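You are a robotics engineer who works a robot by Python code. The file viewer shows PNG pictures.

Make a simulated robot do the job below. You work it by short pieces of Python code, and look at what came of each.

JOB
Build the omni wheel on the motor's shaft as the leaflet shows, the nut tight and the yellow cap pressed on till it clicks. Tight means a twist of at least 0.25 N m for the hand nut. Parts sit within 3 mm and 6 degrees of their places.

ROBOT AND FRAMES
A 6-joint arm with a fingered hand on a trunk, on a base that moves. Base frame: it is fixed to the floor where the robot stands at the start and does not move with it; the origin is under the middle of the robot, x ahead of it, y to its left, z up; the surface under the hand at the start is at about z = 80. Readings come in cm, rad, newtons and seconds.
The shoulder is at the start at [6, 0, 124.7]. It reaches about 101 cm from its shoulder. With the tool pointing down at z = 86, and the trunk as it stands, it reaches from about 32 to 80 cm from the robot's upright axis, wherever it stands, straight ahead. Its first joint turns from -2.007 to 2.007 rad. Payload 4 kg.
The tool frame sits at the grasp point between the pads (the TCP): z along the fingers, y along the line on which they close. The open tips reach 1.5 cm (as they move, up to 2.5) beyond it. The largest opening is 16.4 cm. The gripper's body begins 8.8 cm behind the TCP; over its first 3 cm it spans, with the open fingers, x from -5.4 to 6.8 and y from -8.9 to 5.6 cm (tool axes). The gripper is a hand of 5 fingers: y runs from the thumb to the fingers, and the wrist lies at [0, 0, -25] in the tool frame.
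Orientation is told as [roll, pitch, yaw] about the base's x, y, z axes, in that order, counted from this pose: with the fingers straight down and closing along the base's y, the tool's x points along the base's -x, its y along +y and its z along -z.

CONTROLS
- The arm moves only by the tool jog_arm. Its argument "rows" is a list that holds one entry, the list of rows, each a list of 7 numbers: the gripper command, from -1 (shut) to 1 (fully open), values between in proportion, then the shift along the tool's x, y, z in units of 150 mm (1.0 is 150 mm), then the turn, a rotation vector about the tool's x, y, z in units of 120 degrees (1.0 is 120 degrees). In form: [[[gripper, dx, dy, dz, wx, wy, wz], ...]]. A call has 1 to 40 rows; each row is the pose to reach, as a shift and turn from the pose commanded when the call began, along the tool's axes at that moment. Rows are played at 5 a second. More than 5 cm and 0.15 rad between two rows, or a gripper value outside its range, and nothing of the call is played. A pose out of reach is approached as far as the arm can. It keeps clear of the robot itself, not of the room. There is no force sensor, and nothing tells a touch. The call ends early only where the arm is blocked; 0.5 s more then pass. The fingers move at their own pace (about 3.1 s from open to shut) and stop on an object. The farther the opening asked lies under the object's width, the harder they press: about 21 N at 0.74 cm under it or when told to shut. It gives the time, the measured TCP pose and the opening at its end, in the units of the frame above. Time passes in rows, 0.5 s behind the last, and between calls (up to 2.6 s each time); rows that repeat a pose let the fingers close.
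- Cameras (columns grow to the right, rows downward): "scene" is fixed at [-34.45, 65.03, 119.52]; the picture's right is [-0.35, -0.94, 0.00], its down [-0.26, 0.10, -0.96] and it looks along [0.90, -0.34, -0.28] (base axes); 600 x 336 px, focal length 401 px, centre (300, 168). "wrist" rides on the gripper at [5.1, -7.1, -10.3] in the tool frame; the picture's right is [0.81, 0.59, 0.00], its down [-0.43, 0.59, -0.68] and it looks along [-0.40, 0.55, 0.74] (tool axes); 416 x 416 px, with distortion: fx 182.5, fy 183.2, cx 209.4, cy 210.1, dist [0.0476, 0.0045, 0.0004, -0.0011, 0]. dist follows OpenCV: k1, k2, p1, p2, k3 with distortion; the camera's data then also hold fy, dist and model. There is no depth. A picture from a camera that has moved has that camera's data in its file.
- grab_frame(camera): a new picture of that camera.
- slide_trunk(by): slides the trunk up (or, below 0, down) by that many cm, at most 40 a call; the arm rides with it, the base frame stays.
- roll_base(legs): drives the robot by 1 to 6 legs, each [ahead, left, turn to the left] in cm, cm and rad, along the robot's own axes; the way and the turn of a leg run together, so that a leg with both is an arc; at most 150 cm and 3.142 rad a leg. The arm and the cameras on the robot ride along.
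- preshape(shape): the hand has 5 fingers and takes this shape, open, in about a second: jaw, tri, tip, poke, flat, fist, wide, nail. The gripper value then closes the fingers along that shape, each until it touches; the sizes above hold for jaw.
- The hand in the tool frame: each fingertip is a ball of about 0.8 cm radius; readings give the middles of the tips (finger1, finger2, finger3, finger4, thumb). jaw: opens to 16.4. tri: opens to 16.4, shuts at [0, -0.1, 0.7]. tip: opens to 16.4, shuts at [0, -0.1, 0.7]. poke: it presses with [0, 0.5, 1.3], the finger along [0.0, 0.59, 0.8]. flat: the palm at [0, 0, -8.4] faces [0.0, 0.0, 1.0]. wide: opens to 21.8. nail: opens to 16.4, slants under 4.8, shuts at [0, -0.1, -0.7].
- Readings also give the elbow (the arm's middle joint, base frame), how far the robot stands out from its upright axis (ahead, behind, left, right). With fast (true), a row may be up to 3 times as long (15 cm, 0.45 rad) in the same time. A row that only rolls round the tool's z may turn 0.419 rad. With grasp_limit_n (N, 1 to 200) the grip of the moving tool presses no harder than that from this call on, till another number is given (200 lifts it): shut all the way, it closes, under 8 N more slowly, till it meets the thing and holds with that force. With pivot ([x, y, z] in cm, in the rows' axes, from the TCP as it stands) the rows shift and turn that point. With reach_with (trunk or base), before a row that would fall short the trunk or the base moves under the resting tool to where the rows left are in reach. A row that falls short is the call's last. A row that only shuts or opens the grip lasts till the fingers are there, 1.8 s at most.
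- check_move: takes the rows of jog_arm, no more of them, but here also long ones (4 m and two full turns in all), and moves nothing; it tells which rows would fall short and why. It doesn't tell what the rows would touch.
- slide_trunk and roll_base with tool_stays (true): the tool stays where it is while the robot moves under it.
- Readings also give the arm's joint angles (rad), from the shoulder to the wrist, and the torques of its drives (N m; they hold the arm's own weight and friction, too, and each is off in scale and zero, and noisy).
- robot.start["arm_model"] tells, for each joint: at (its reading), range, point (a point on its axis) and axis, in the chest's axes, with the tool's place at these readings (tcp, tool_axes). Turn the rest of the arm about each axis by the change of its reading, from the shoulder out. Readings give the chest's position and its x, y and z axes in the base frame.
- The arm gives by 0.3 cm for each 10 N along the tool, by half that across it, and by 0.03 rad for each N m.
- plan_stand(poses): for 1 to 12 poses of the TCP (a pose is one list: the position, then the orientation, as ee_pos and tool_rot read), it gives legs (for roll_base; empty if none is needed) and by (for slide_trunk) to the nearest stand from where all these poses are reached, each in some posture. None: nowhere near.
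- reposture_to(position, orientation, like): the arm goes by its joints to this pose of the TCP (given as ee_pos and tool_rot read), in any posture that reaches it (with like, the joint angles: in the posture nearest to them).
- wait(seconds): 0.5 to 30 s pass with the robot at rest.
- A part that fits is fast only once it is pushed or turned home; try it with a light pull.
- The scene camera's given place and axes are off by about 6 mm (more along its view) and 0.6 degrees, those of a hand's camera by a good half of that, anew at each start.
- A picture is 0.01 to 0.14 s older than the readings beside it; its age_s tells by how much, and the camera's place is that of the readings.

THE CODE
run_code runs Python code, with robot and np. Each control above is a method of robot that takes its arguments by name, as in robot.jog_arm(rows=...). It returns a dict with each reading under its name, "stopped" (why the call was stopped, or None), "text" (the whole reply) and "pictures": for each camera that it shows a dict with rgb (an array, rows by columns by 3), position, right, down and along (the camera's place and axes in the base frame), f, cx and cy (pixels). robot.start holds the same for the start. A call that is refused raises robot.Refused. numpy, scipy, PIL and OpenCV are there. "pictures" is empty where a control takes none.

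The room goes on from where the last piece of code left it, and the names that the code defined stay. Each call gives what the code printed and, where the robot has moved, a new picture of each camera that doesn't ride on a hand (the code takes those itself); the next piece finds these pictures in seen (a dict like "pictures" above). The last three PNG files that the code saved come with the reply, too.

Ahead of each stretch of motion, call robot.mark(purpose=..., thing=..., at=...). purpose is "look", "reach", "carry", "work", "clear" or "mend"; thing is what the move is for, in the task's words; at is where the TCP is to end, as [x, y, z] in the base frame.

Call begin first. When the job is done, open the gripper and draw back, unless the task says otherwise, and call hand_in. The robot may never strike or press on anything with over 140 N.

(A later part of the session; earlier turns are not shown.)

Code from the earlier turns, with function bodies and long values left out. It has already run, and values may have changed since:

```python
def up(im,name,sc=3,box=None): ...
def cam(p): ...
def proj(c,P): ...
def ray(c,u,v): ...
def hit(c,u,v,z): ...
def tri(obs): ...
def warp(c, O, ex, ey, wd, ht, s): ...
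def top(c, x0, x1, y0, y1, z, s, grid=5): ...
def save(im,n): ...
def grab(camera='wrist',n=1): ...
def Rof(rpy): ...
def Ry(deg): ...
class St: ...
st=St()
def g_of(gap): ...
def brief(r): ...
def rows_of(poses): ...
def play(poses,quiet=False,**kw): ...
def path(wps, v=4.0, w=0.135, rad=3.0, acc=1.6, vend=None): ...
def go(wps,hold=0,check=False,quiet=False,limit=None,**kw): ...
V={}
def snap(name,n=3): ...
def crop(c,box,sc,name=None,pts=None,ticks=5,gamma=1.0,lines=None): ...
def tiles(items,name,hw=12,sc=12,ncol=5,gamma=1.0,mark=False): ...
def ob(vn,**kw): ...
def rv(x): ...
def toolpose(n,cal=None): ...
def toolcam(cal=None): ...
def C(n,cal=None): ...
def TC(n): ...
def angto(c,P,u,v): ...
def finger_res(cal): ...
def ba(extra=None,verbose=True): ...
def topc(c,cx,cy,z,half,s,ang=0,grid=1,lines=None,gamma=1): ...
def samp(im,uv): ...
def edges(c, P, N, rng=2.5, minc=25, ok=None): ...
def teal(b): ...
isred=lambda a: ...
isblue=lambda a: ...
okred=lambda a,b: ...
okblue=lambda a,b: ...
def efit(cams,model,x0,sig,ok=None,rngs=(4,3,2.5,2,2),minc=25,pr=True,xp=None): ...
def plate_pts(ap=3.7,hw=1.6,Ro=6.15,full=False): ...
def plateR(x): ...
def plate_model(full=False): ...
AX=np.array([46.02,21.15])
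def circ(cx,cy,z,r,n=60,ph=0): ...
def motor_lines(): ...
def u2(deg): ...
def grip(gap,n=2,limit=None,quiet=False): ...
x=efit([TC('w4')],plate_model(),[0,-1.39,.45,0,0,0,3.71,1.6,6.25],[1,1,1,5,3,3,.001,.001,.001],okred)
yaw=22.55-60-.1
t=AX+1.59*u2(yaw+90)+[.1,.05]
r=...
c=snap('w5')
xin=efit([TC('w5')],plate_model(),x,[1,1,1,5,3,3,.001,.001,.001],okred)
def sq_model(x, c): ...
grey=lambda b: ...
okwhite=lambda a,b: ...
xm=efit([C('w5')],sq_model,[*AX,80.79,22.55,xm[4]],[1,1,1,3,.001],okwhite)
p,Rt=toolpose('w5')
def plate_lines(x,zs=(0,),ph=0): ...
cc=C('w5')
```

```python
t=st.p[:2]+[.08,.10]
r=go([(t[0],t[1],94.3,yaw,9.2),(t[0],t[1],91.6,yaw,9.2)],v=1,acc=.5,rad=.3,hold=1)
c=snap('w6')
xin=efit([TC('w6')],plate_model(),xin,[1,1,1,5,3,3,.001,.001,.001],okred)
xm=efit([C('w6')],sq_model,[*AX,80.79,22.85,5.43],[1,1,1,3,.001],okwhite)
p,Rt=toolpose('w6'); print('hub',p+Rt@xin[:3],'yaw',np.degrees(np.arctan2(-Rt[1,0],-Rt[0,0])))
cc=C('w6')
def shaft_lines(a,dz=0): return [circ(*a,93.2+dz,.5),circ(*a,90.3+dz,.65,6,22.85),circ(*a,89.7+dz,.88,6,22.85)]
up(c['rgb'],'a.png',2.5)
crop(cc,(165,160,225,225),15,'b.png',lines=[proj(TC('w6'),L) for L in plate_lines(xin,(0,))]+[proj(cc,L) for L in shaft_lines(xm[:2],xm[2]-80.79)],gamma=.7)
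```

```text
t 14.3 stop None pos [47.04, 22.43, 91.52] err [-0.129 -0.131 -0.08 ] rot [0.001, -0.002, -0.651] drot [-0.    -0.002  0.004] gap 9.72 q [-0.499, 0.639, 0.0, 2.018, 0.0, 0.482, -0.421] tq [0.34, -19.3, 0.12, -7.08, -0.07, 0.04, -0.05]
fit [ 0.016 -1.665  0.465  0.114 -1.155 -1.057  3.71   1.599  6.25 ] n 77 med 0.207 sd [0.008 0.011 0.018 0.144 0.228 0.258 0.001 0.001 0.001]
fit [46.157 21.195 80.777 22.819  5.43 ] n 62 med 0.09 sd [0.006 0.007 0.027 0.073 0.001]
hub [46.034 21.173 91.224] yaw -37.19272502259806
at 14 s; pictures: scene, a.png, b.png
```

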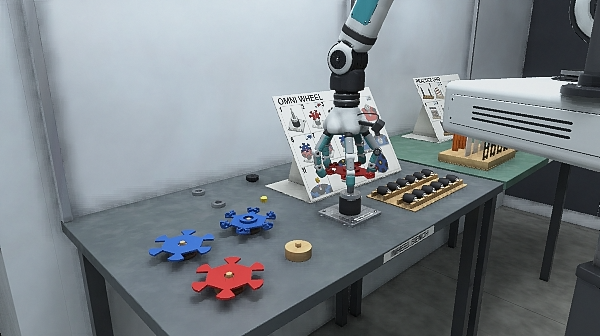

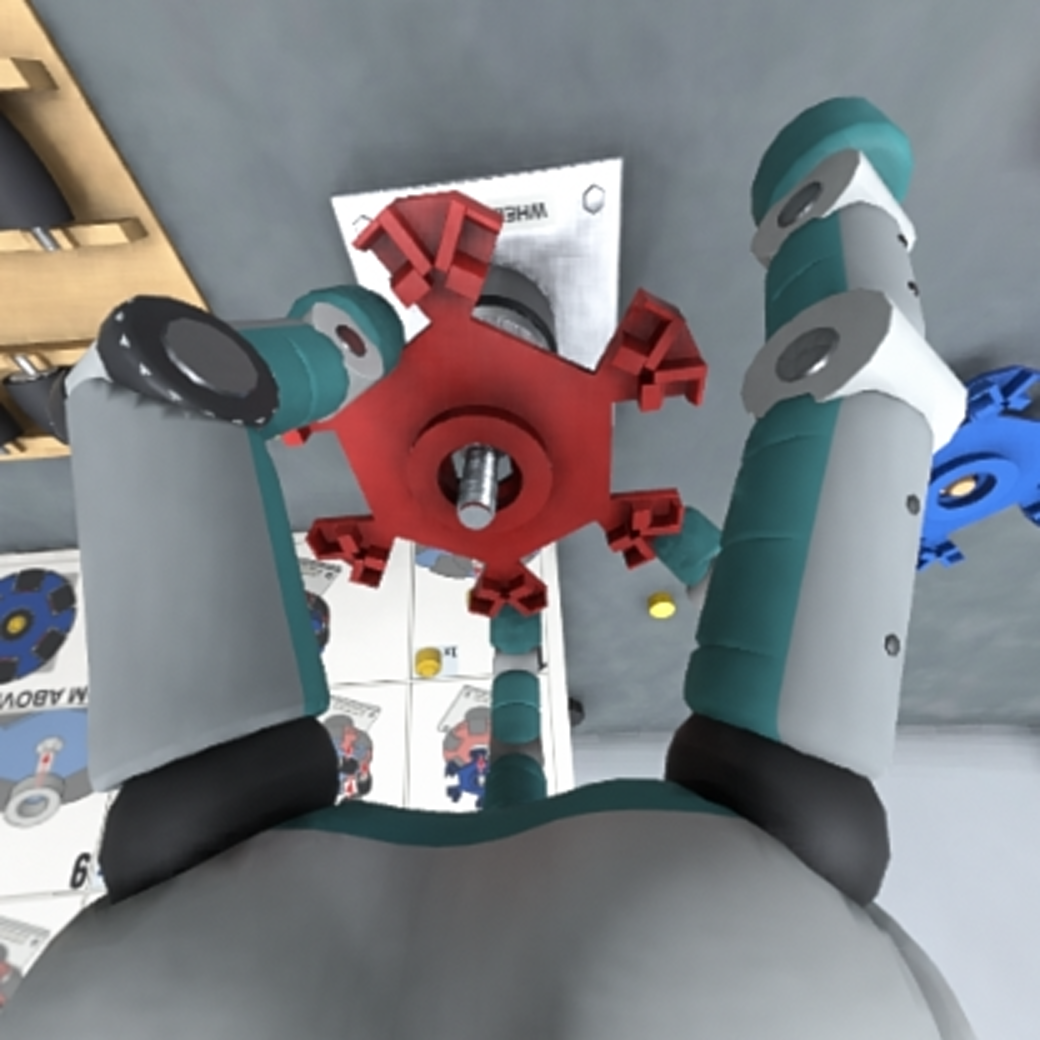

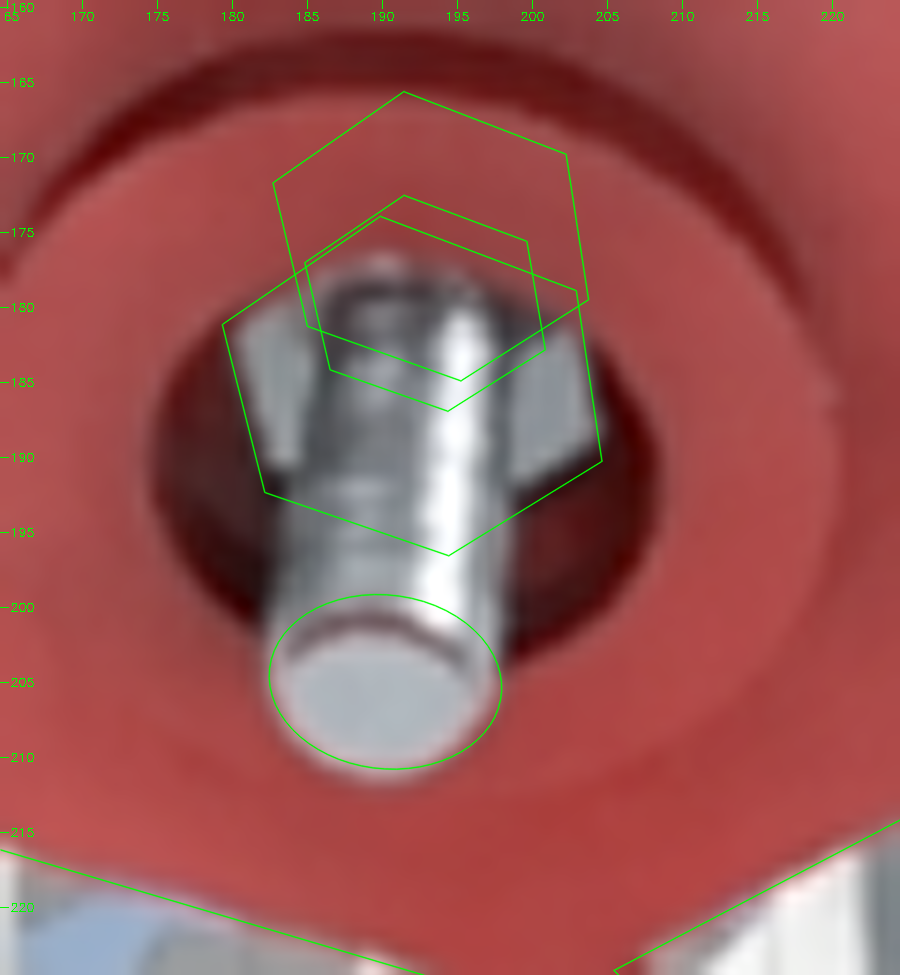

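```python
t=st.p[:2]+[.1,.01]
r=go([(t[0],t[1],91.1,yaw,9.2),(t[0],t[1],89.2,yaw,9.2)],v=.6,acc=.4,rad=.3)
c=snap('w7')
xin=efit([TC('w7')],plate_model(),xin,[1,1,1,5,3,3,.001,.001,.001],okred)
xm=efit([C('w7')],sq_model,[*AX,80.79,22.85,5.43],[1,1,1,3,.001],okwhite)
p,Rt=toolpose('w7'); print('hub',p+Rt@xin[:3],'yaw',np.degrees(np.arctan2(-Rt[1,0],-Rt[0,0])))
cc=C('w7')
crop(cc,(160,155,225,245),11,'b.png',gamma=.7)
```

```text
t 15.8 stop None pos [47.01, 22.32, 89.26] err [-0.259 -0.251  0.06 ] rot [-0.001, -0.002, -0.651] drot [-0.002 -0.001  0.004] gap 9.72 q [-0.497, 0.696, 0.0, 2.0, 0.0, 0.442, -0.422] tq [0.59, -19.17, 0.13, -7.05, 0.0, 0.14, -0.08]
fit [ 0.01  -1.655  0.476 -0.113 -0.981 -1.369  3.71   1.599  6.25 ] n 70 med 0.173 sd [0.008 0.009 0.017 0.118 0.22  0.262 0.001 0.001 0.001]
fit [46.079 21.162 80.66  22.78   5.43 ] n 56 med 0.095 sd [0.005 0.006 0.022 0.061 0.001]
hub [46.066 21.134 88.767] yaw -37.25205909333851
at 16 s; pictures: scene, b.png
```

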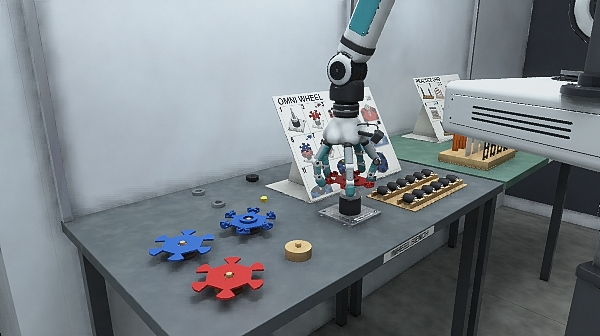

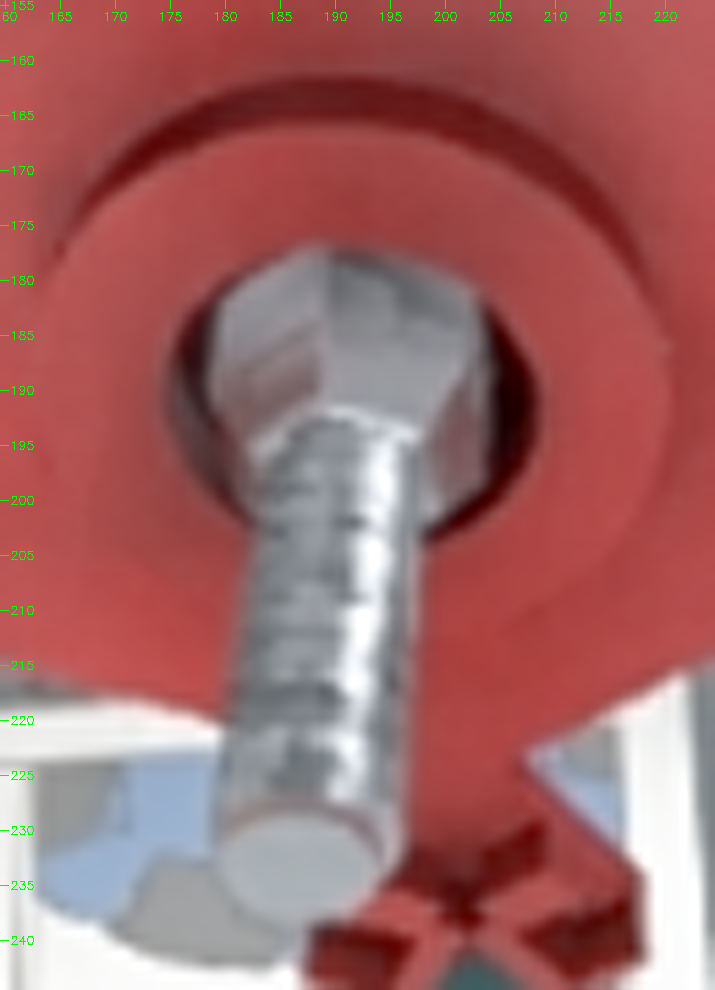

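```python
t=st.p[:2]+[-.03,0]
r=go([(t[0],t[1],86.45,yaw,9.2)],v=.8,acc=.5,vend=.3)
c=snap('w8')
xin=efit([TC('w8')],plate_model(),xin,[1,1,1,5,3,3,.001,.001,.001],okred)
xm=efit([C('w8')],sq_model,[*AX,80.79,22.85,5.43],[1,1,1,3,.001],okwhite)
p,Rt=toolpose('w8'); print('hub',p+Rt@xin[:3])
V['s8']=grab('scene',3)
crop(C('s8'),(305,160,395,230),12,'c.png',lines=[proj(C('s8'),circ(*AX,85.75,2.3))])
up(c['rgb'],'a.png',2.5)
```

```text
t 17.3 stop None pos [47.07, 22.48, 86.47] err [-0.169 -0.091  0.02 ] rot [-0.001, -0.002, -0.651] drot [-0.002 -0.001  0.004] gap 9.72 q [-0.497, 0.768, 0.0, 1.976, 0.0, 0.394, -0.422] tq [0.73, -19.39, 0.07, -6.51, -0.2, 0.01, 0.0]
fit [-0.001 -1.663  0.407 -0.129 -0.554 -0.069  3.71   1.599  6.25 ] n 69 med 0.134 sd [0.008 0.009 0.016 0.119 0.195 0.229 0.001 0.001 0.001]
fit [46.172 21.286 80.675 22.835  5.43 ] n 52 med 0.162 sd [0.005 0.007 0.019 0.058 0.001]
hub [46.168 21.245 86.048]
at 17 s; pictures: scene, c.png, a.png
```

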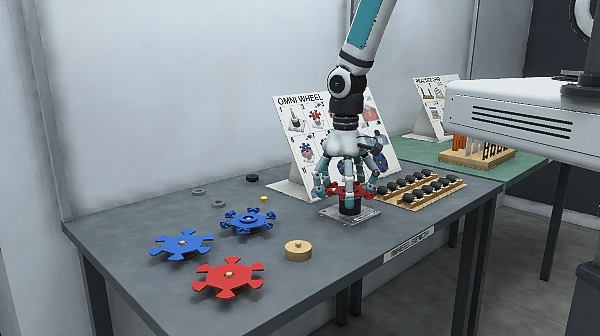

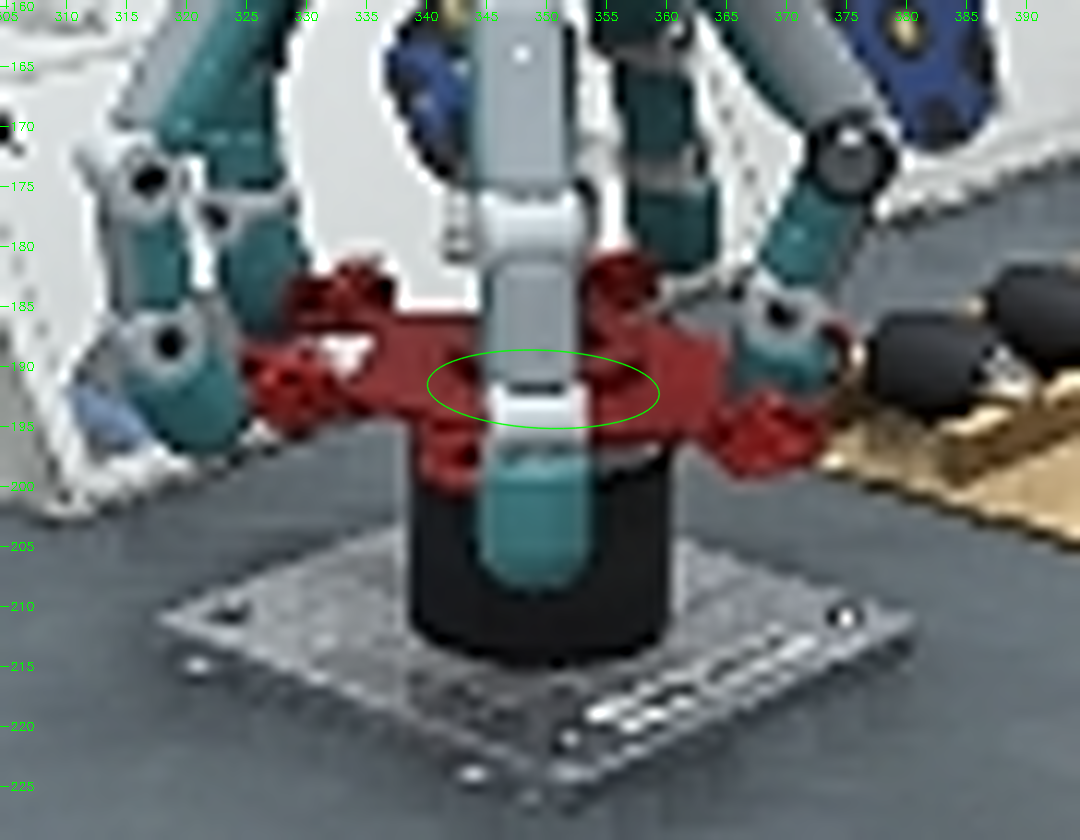

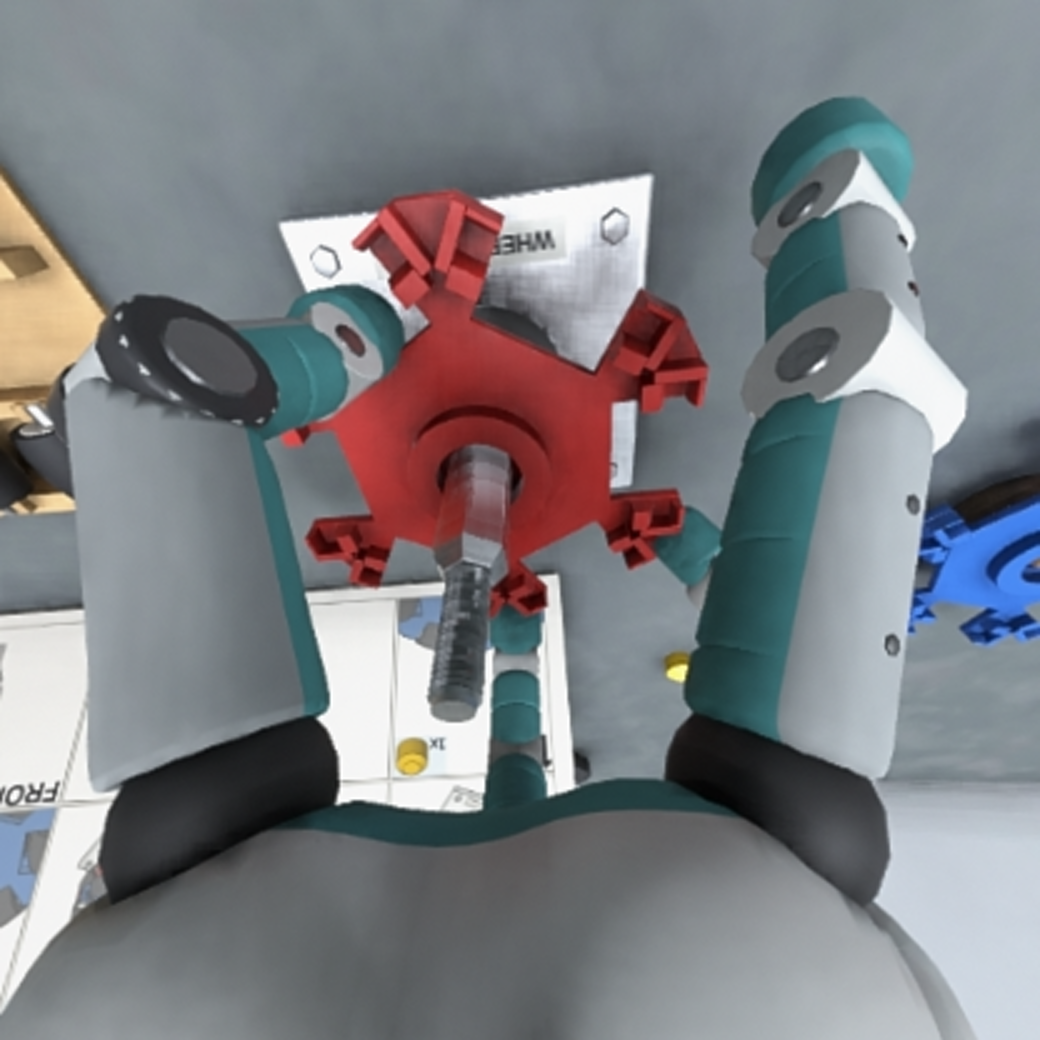

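```python
robot.mark(purpose='clear',thing='red hub plate',at=list(st.p[:2])+[95.5])
r=grip(11.6,1); print(r['fingertips'])
c=snap('w9')
xin=efit([TC('w9')],plate_model(),xin,[1,1,1,5,3,3,.001,.001,.001],okred)
xm=efit([C('w9')],sq_model,[*AX,80.79,22.85,5.43],[1,1,1,3,.001],okwhite)
p,Rt=toolpose('w9'); print('hub',p+Rt@xin[:3])
def rol_axes(x):
    a=np.array([np.cos(np.radians(x[3]))*np.cos(np.radians(x[4])),np.sin(np.radians(x[3]))*np.cos(np.radians(x[4])),np.sin(np.radians(x[4]))])
    b=np.cross([0,0,1],a); b/=np.linalg.norm(b); return a,b,np.cross(a,b)
def rol_model(x,c):  # x,y,z,yaw,pitch,r0,curv,halflen
    a,b,e=rol_axes(x); P=[];N=[];T=[]; r0,k,hl=x[5:8]
    for s in np.linspace(-1.25,1.25,11):
        r=r0-k*s*s; dr=-2*k*s; Q=x[:3]+a*s; d=c['pos']-Q
        db,de=d@b,d@e; m=np.hypot(db,de); ph=np.arctan2(de,db); al=np.arccos(np.clip((r+dr*(d@a))/m,-1,1))
        for sg in (-1,1):
            n=b*np.cos(ph+sg*al)+e*np.sin(ph+sg*al); P.append(Q+r*n);N.append(n);T.append(a+dr*n)
    for sg in (-1,1):
        Q=x[:3]+a*hl*sg; d=c['pos']-Q; ph=np.arctan2(d@e,d@b); r=r0-k*hl*hl
        for q in np.radians([-65,-55,-45,-35,35,45,55,65]):
            n=b*np.cos(ph+q)+e*np.sin(ph+q); P.append(Q+r*n);N.append(a*sg);T.append(-b*np.sin(ph+q)+e*np.cos(ph+q))
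    return np.array(P),np.array(N),np.array(T)
def rol_lines(x,c,pin=(.25,2.25)):
    a,b,e=rol_axes(x); P=rol_model(x,c)[0]; q=np.linspace(0,2*np.pi,40)[:,None]; ring=np.cos(q)*b+np.sin(q)*e
    L=[P[0:22:2],P[1:22:2]]+[x[:3]+sg*x[7]*a+(x[5]-x[6]*x[7]**2)*ring for sg in (-1,1)]+[x[:3]+sg*pin[1]*a+pin[0]*ring for sg in (-1,1)]
    return [proj(c,l) for l in L]
okdark=lambda a,b:(a.max(1)<95)&(np.ptp(a,axis=1)<20)&~teal(b)&(b.max(1)>a.max(1)+15)&((b[:,0]-b[:,2]>15)|(b.min(1)>170))
n_=np.r_[u2(22.6),0]; t_=np.r_[u2(112.6),0]
p0=hit(C('w0'),206.2,81.5,81.75); p1=hit(C('w0'),187.5,120.5,81.75); p2=hit(C('w0'),130.8,23.5,81.75); print(p0,p1,p2,(p1-p0)@n_,(p2-p0)@t_/3)
def tray_model(x,c):
    out=[rol_model(np.r_[x[:3]+np.r_[u2(x[3]),0]*x[8]*j-np.r_[u2(x[3]+90),0]*x[9]*i,x[3:8]],c) for j in range(2) for i in range(6)]
    return [np.concatenate([o[k] for o in out]) for k in range(3)]
xt=efit([C(n) for n in ('w0','w1','w5','w6')],tray_model,[*p0,22.6,0,1.08,.09,1.5,(p1-p0)@n_,-(p2-p0)@t_/3],[1,1,1,3,.001,.3,.1,.2,.5,.3],okdark)
ROL=[[np.r_[xt[:3]+np.r_[u2(xt[3]),0]*xt[8]*j-np.r_[u2(xt[3]+90),0]*xt[9]*i,xt[3:8]] for i in range(6)] for j in range(2)]
crop(C('w0'),(30,0,240,150),6,'a.png',ticks=10,lines=sum([rol_lines(x,C('w0')) for x in ROL[0]+ROL[1]],[]))
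crop(C('w5'),(0,0,120,180),7,'b.png',ticks=10,lines=sum([rol_lines(x,C('w5')) for x in ROL[0][:2]+ROL[1][:2]],[]))
crop(C('s0'),(355,155,480,220),11,'c.png',lines=sum([rol_lines(x,C('s0')) for x in (ROL[0][0],ROL[1][0],ROL[0][5])],[]))
```

```text
t 18.8 stop None pos [47.09, 22.48, 86.44] err [-0.149 -0.091 -0.01 ] rot [-0.001, -0.002, -0.651] drot [-0.002 -0.001  0.004] gap 11.52 q [-0.497, 0.768, 0.0, 1.976, 0.0, 0.394, -0.422] tq [0.39, -19.96, 0.16, -6.33, -0.1, 0.1, -0.03]
[[11.06, -3.59, -0.83], [3.99, 5.31, 0.65], [-3.8, 5.36, 0.57], [-11.09, -3.52, -1.04], [-0.04, -6.62, 0.66]]
fit [ 0.008 -1.688  0.38  -0.027 -0.215 -0.002  3.71   1.599  6.25 ] n 80 med 0.134 sd [0.008 0.006 0.015 0.129 0.186 0.221 0.001 0.001 0.001]
fit [46.178 21.284 80.672 22.827  5.43 ] n 51 med 0.17 sd [0.005 0.007 0.022 0.059 0.001]
hub [46.172 21.225 86.04 ]
[45.406  4.188 81.75 ] [52.81   7.228 81.75 ] [50.838 -8.63  81.75 ] 8.003807072381445 -4.6403048527325454
fit [45.483  4.132 81.934 22.574  0.     1.272  0.076  1.643  7.934  4.561] n 482 med 0.276 sd [0.009 0.007 0.012 0.039 0.001 0.005 0.007 0.006 0.013 0.003]
at 19 s; pictures: scene, a.png, b.png, c.png
```

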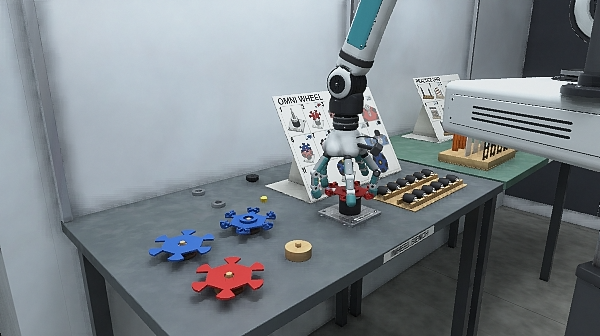

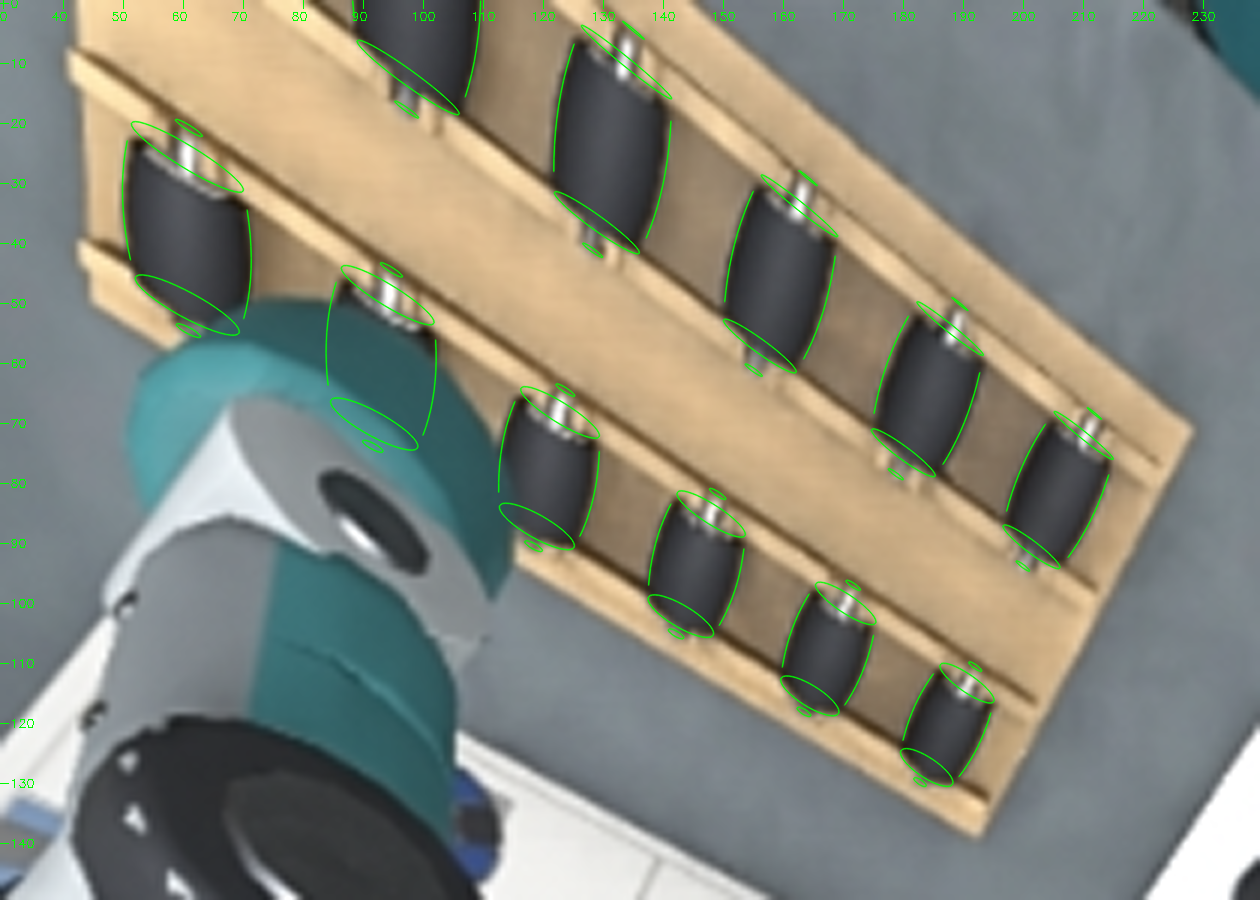

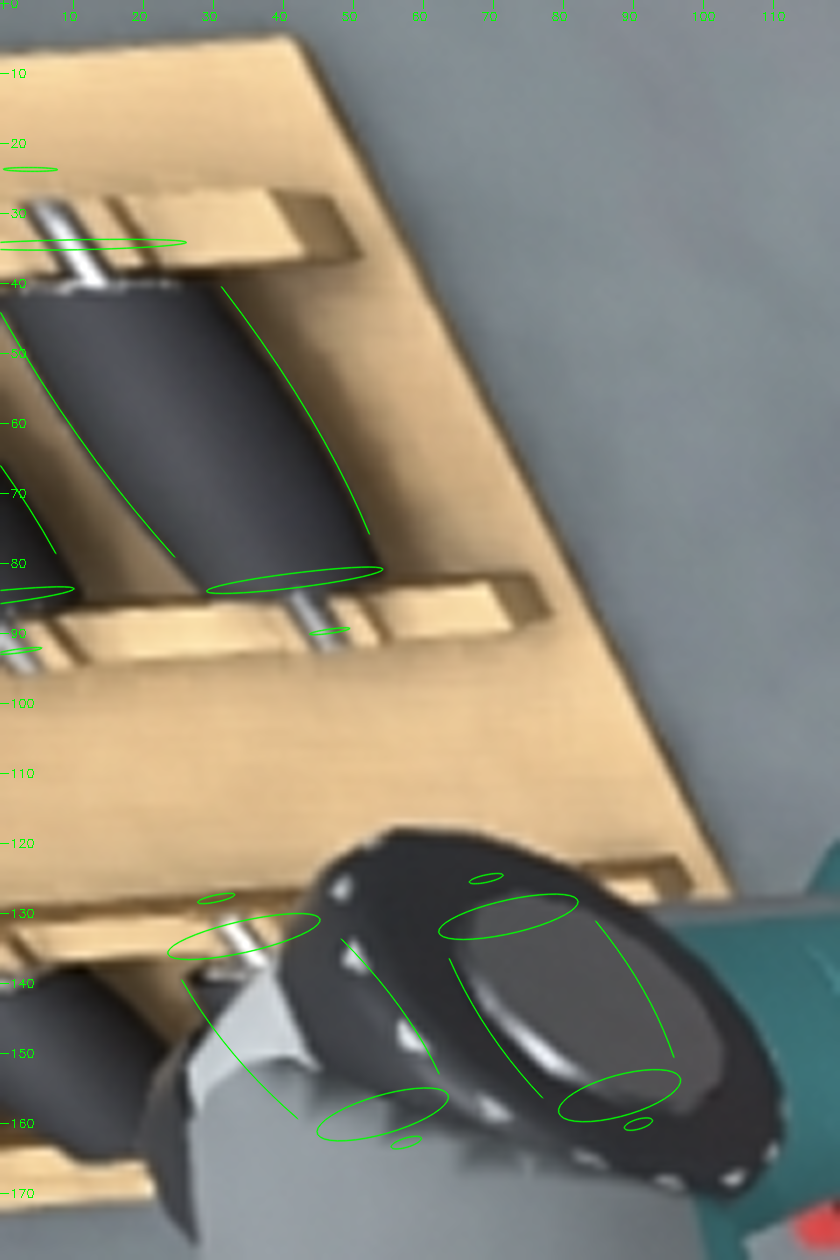

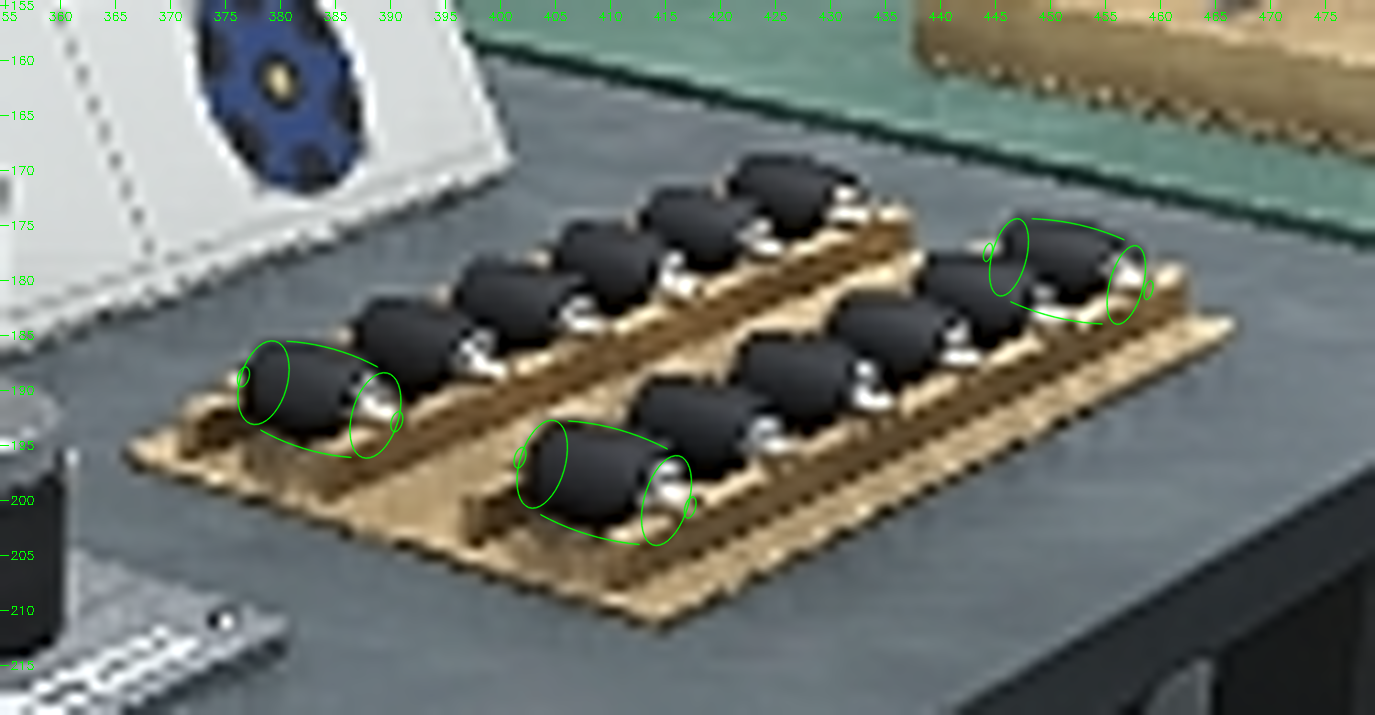

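```python
robot.mark(purpose='reach',thing='roller 1',at=[45.6,4.2,83.2])
p=st.p
r=go([(p[0],p[1],89.5,st.yaw,11.6),(p[0],p[1],96.5,st.yaw+4,8),(46,12,95.5,5,3.3),(45.6,4.2,87.5,22.5,3.3)],rad=[1,2.5,5],v=3.5,acc=1.2,vend=.9)
print(r['fingertips'])
c=snap('w10'); up(c['rgb'],'a.png',3)
```

```text
t 22.1 stop None pos [45.4, 4.1, 87.53] err [-0.2  -0.1   0.03] rot [-0.002, 0.001, 0.399] drot [-0.002  0.     0.006] gap 3.24 q [-0.101, 0.653, 0.0, 2.208, -0.003, 0.281, -1.862] tq [0.63, -16.64, 0.08, -5.51, -0.2, 0.13, 0.0]
[[11.19, -3.59, -1.13], [1.38, 1.9, 0.54], [-1.46, 1.87, 0.56], [-10.6, -3.55, -0.5], [0.04, -2.4, 0.58]]
at 22 s; pictures: scene, a.png
```

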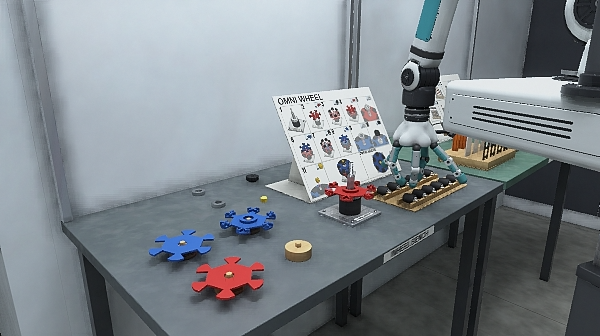

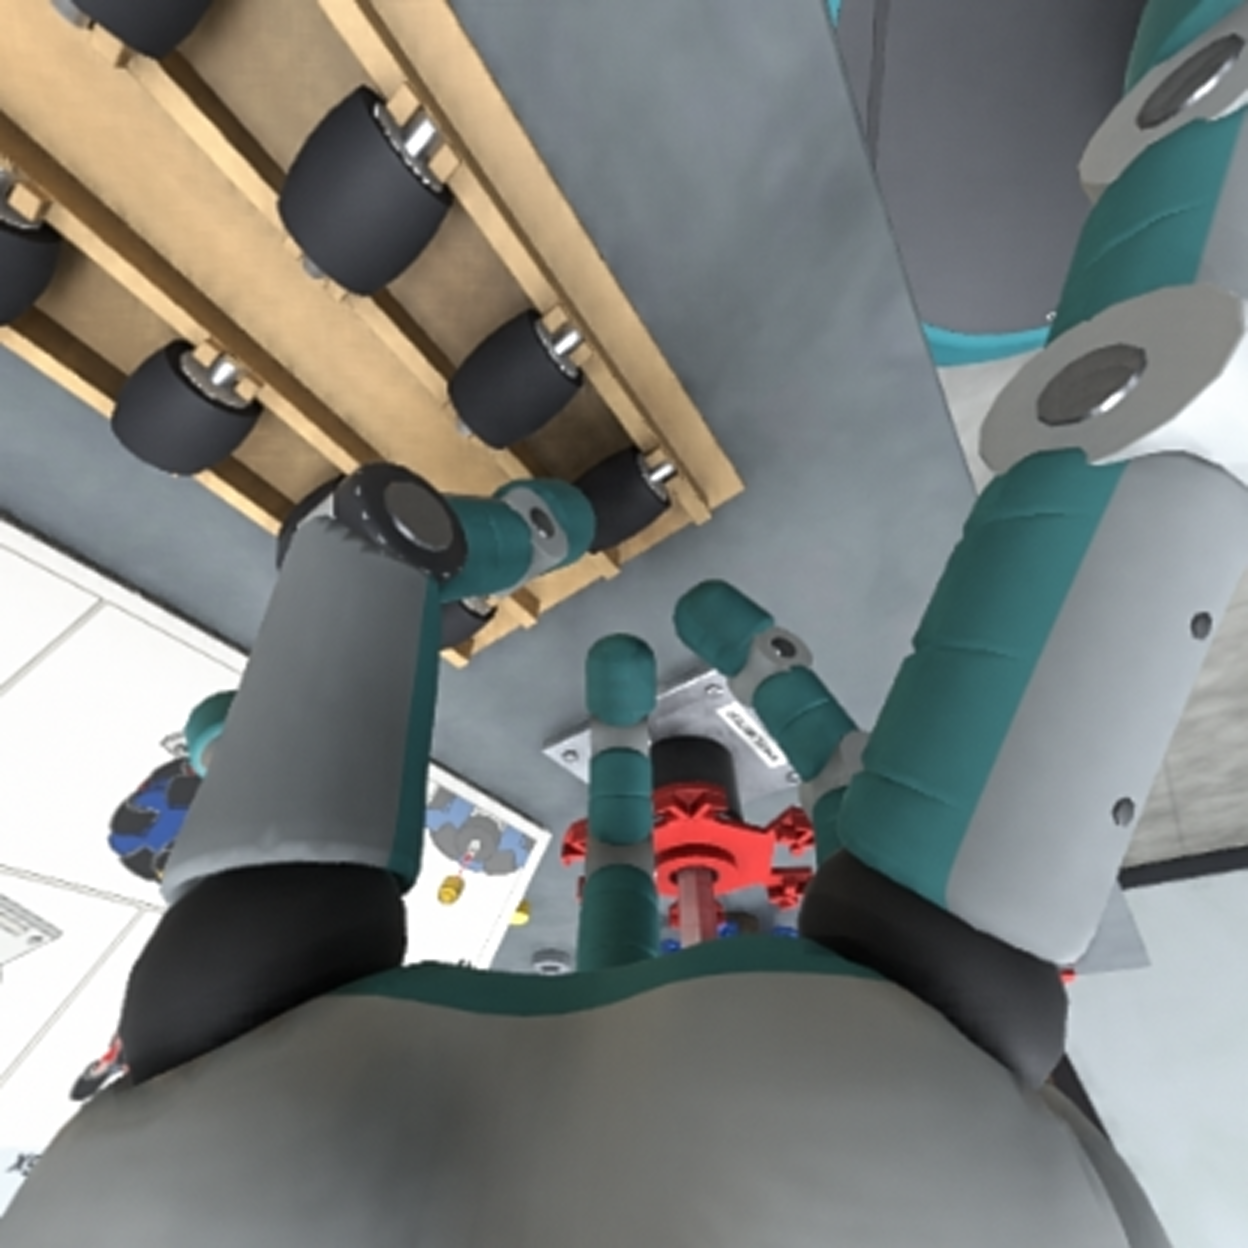

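```python
okdark=lambda a,b:(a.max(1)<95)&(np.ptp(a,axis=1)<20)&~teal(b)&(b.max(1)>a.max(1)+30)&((b[:,0]-b[:,2]>25)|(b.min(1)>150))
xt=efit([C(n) for n in ('w0','w1','w5','w6','w10')],tray_model,[45.6,4.2,81.9,22.6,0,1.2,.09,1.5,7.95,4.56],[1,1,1,3,.001,.3,.1,.02,.5,.3],okdark,rngs=(3,2.5,2,1.5,1.5))
ROL=[[np.r_[xt[:3]+np.r_[u2(xt[3]),0]*xt[8]*j-np.r_[u2(xt[3]+90),0]*xt[9]*i,xt[3:8]] for i in range(6)] for j in range(2)]
cc=C('w10')
crop(cc,(80,15,250,200),7,'a.png',ticks=10,lines=sum([rol_lines(x,cc,(.2,2.25)) for x in ROL[0][:3]],[]))
crop(cc,(80,15,210,160),9,'b.png',ticks=10)
crop(C('w5'),(0,0,120,180),7,'c.png',ticks=10,lines=sum([rol_lines(x,C('w5'),(.2,2.25)) for x in ROL[0][:2]+ROL[1][:2]],[]))
```

```text
fit [45.507  4.06  81.828 22.554  0.     1.27   0.082  1.686  7.989  4.554] n 469 med 0.289 sd [0.01  0.007 0.011 0.041 0.001 0.005 0.006 0.005 0.011 0.003]
at 22 s; pictures: a.png, b.png, c.png
```

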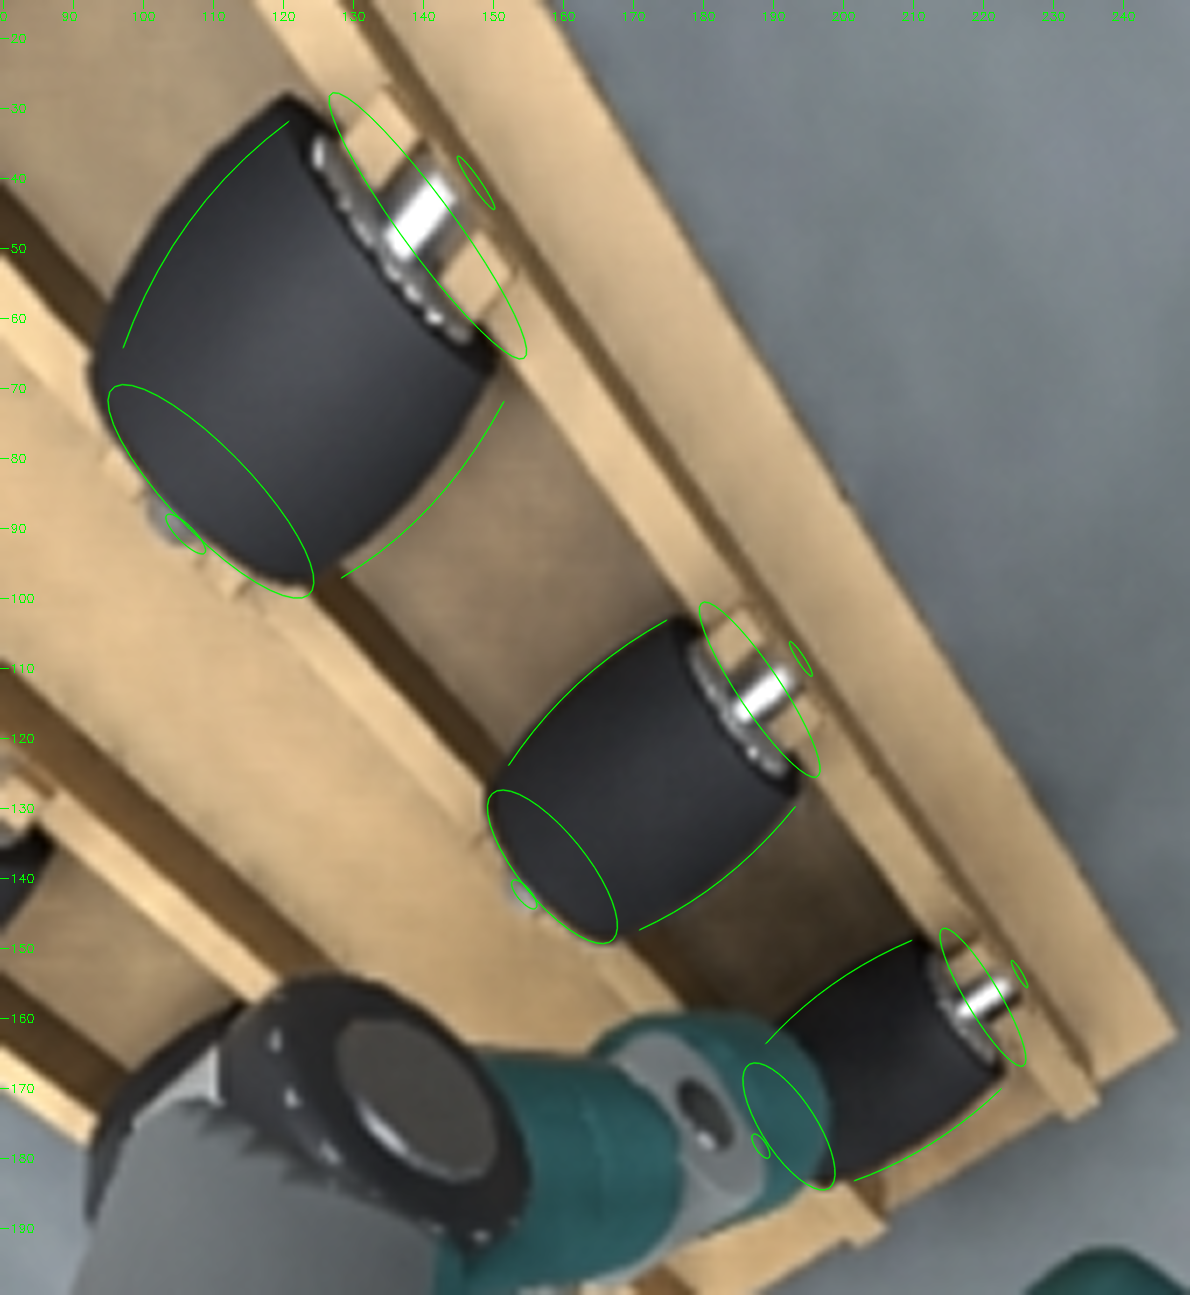

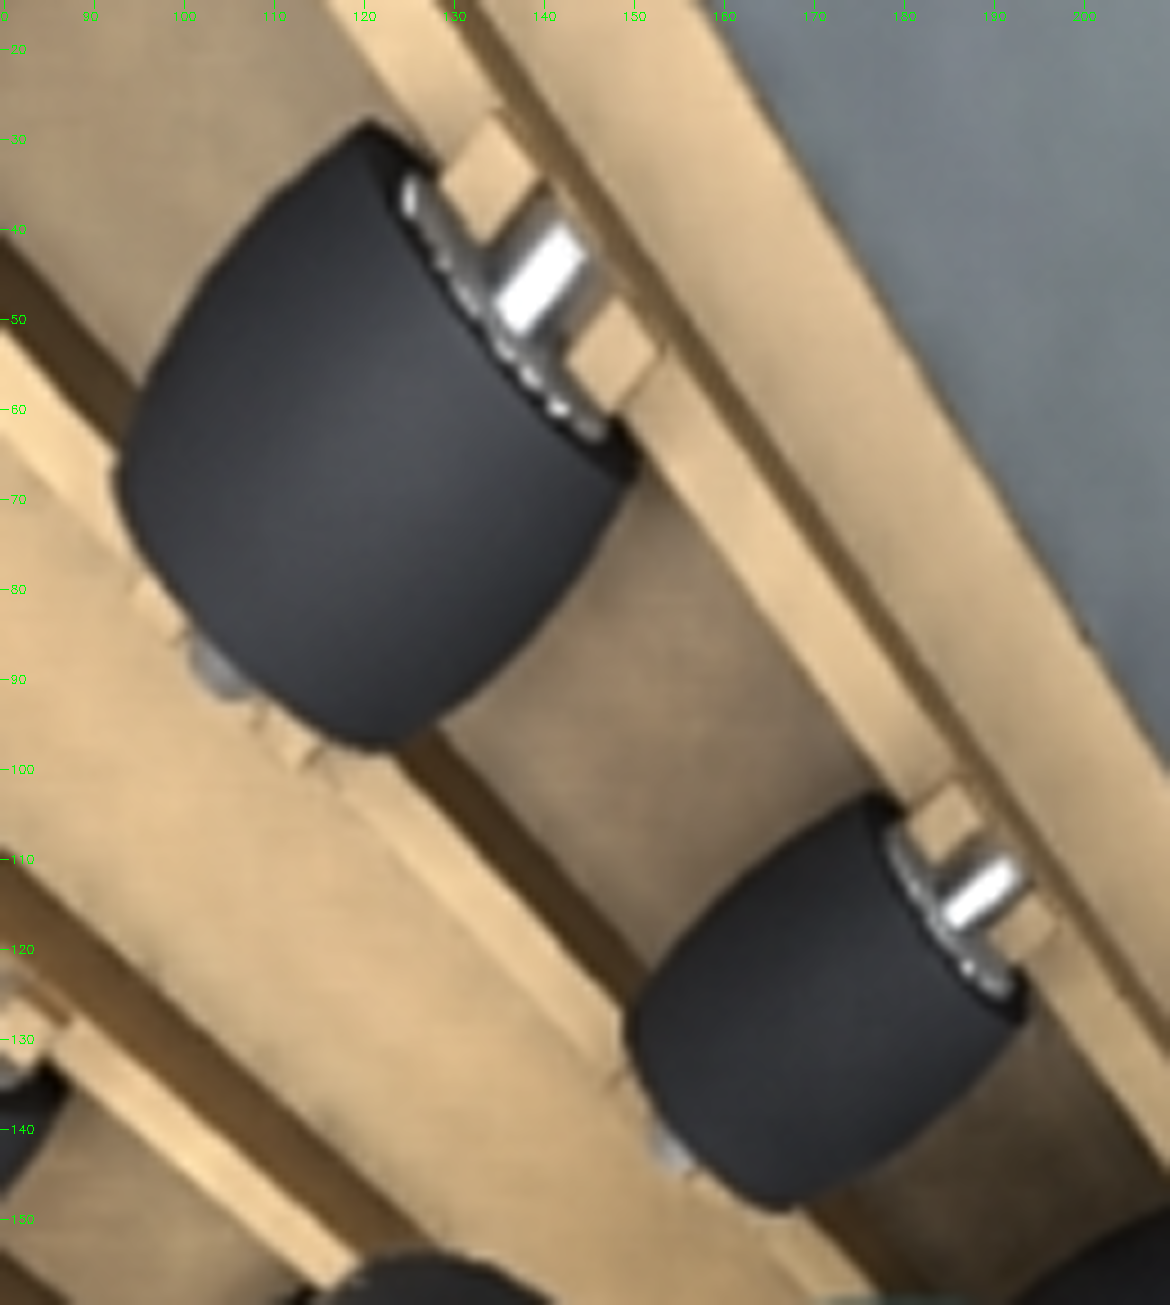

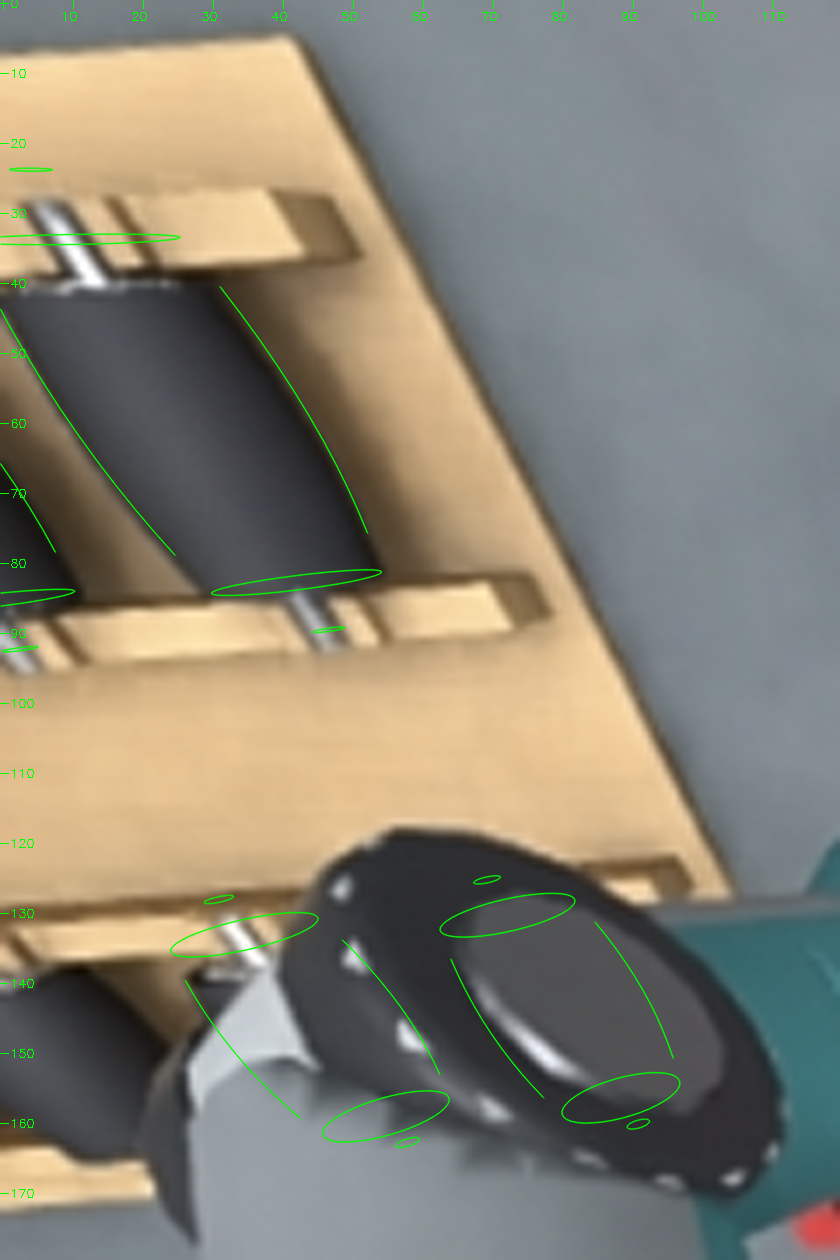

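```python
def rol_model(x,c):  # x,y,z,yaw,pitch,r0,curv,halflen,(rm)
    a,b,e=rol_axes(x); P=[];N=[];T=[]; r0,k,hl=x[5:8]; rm=x[8] if len(x)>8 else RM
    for s in np.linspace(-1.2,1.2,11):
        r=r0-k*s*s; dr=-2*k*s; Q=x[:3]+a*s; d=c['pos']-Q
        db,de=d@b,d@e; m=np.hypot(db,de); ph=np.arctan2(de,db); al=np.arccos(np.clip((r+dr*(d@a))/m,-1,1))
        for sg in (-1,1):
            n=b*np.cos(ph+sg*al)+e*np.sin(ph+sg*al); P.append(Q+r*n);N.append(n);T.append(a+dr*n)
    for sg in (-1,1):
        Q=x[:3]+a*hl*sg; d=c['pos']-Q; ph=np.arctan2(d@e,d@b); r=r0-k*hl*hl; near=(d@a)*sg>0
        for q in np.radians([-55,-45,-35,-25,-15,15,25,35,45,55]):
            n=b*np.cos(ph+q)+e*np.sin(ph+q); P.append(Q+(rm if near else r)*n);N.append(a*sg);T.append(-b*np.sin(ph+q)+e*np.cos(ph+q))
    return np.array(P),np.array(N),np.array(T)
RM=.8
okdark=lambda a,b:(a.max(1)<95)&(np.ptp(a,axis=1)<20)&~teal(b)&(b.max(1)>a.max(1)+30)
def row_model(x,c):
    out=[rol_model(np.r_[x[:3]+np.r_[u2(x[3]),0]*x[9]*j-np.r_[u2(x[3]+90),0]*x[10]*i,x[3:9]],c) for j,i in ((0,0),(0,1),(0,2),(1,2))]
    return [np.concatenate([o[k] for o in out]) for k in range(3)]
x10=efit([C('w10')],row_model,[45.7,4.15,81.85,22.6,0,1.25,.08,1.45,.8,8,4.6],[1,1,1,3,.001,.3,.1,.2,.2,.005,.005],okdark,rngs=(4,3,2.5,2,1.5,1.5))
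cc=C('w10')
RR=[np.r_[x10[:3]-np.r_[u2(x10[3]+90),0]*x10[10]*i,x10[3:9]] for i in range(3)]
m,n,g=efit.M[0]
im=crop(cc,(80,15,250,200),7,'a.png',ticks=10,lines=sum([rol_lines(x,cc,(.25,2.1)) for x in RR],[]),pts=m[g])
# rail end corner and tray corner
for nm,o in dict(railend=[(cc,231.9,174.5),(C('w5'),43.2,36.5)],railend2=[(cc,236.4,171.6),(C('w5'),38,26.3)],T1=[(cc,247.8,162.3),(C('w5'),42.3,4.7)]).items():
    P,e=tri(o); print(nm,P,e,(P-x10[:3])@n_,(P-x10[:3])@t_)
for z in (81.5,81.6,81.7):
    print(z,[(round((hit(cc,u,v,z)-x10[:3])@n_,2)) for u,v in [(170,96),(174,90),(231.9,174.5),(236.4,171.6),(140,111)]])
```

```text
fit [45.663  4.065 81.818 22.648 -0.     1.278  0.083  1.495  0.811  7.998  4.604] n 126 med 0.112 sd [0.008 0.012 0.022 0.037 0.001 0.004 0.005 0.008 0.022 0.005 0.006]
railend [43.201  5.757 81.51 ] [array([-0.485,  0.206]), array([-0.304, -0.859])] -1.6226670864959316 2.508829793286693
railend2 [42.67   5.547 81.47 ] [array([-0.185,  0.077]), array([-0.129, -0.342])] -2.193558229996168 2.518476661296265
T1 [41.301  5.568 80.102] [array([-0.192,  0.078]), array([-0.152, -0.391])] -3.4492556034644655 3.064591536244857
81.5 [np.float64(-1.39), np.float64(-1.9), np.float64(-1.67), np.float64(-2.22), np.float64(1.29)]
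81.6 [np.float64(-1.42), np.float64(-1.93), np.float64(-1.7), np.float64(-2.24), np.float64(1.24)]
81.7 [np.float64(-1.44), np.float64(-1.95), np.float64(-1.72), np.float64(-2.26), np.float64(1.2)]
at 22 s; pictures: a.png
```

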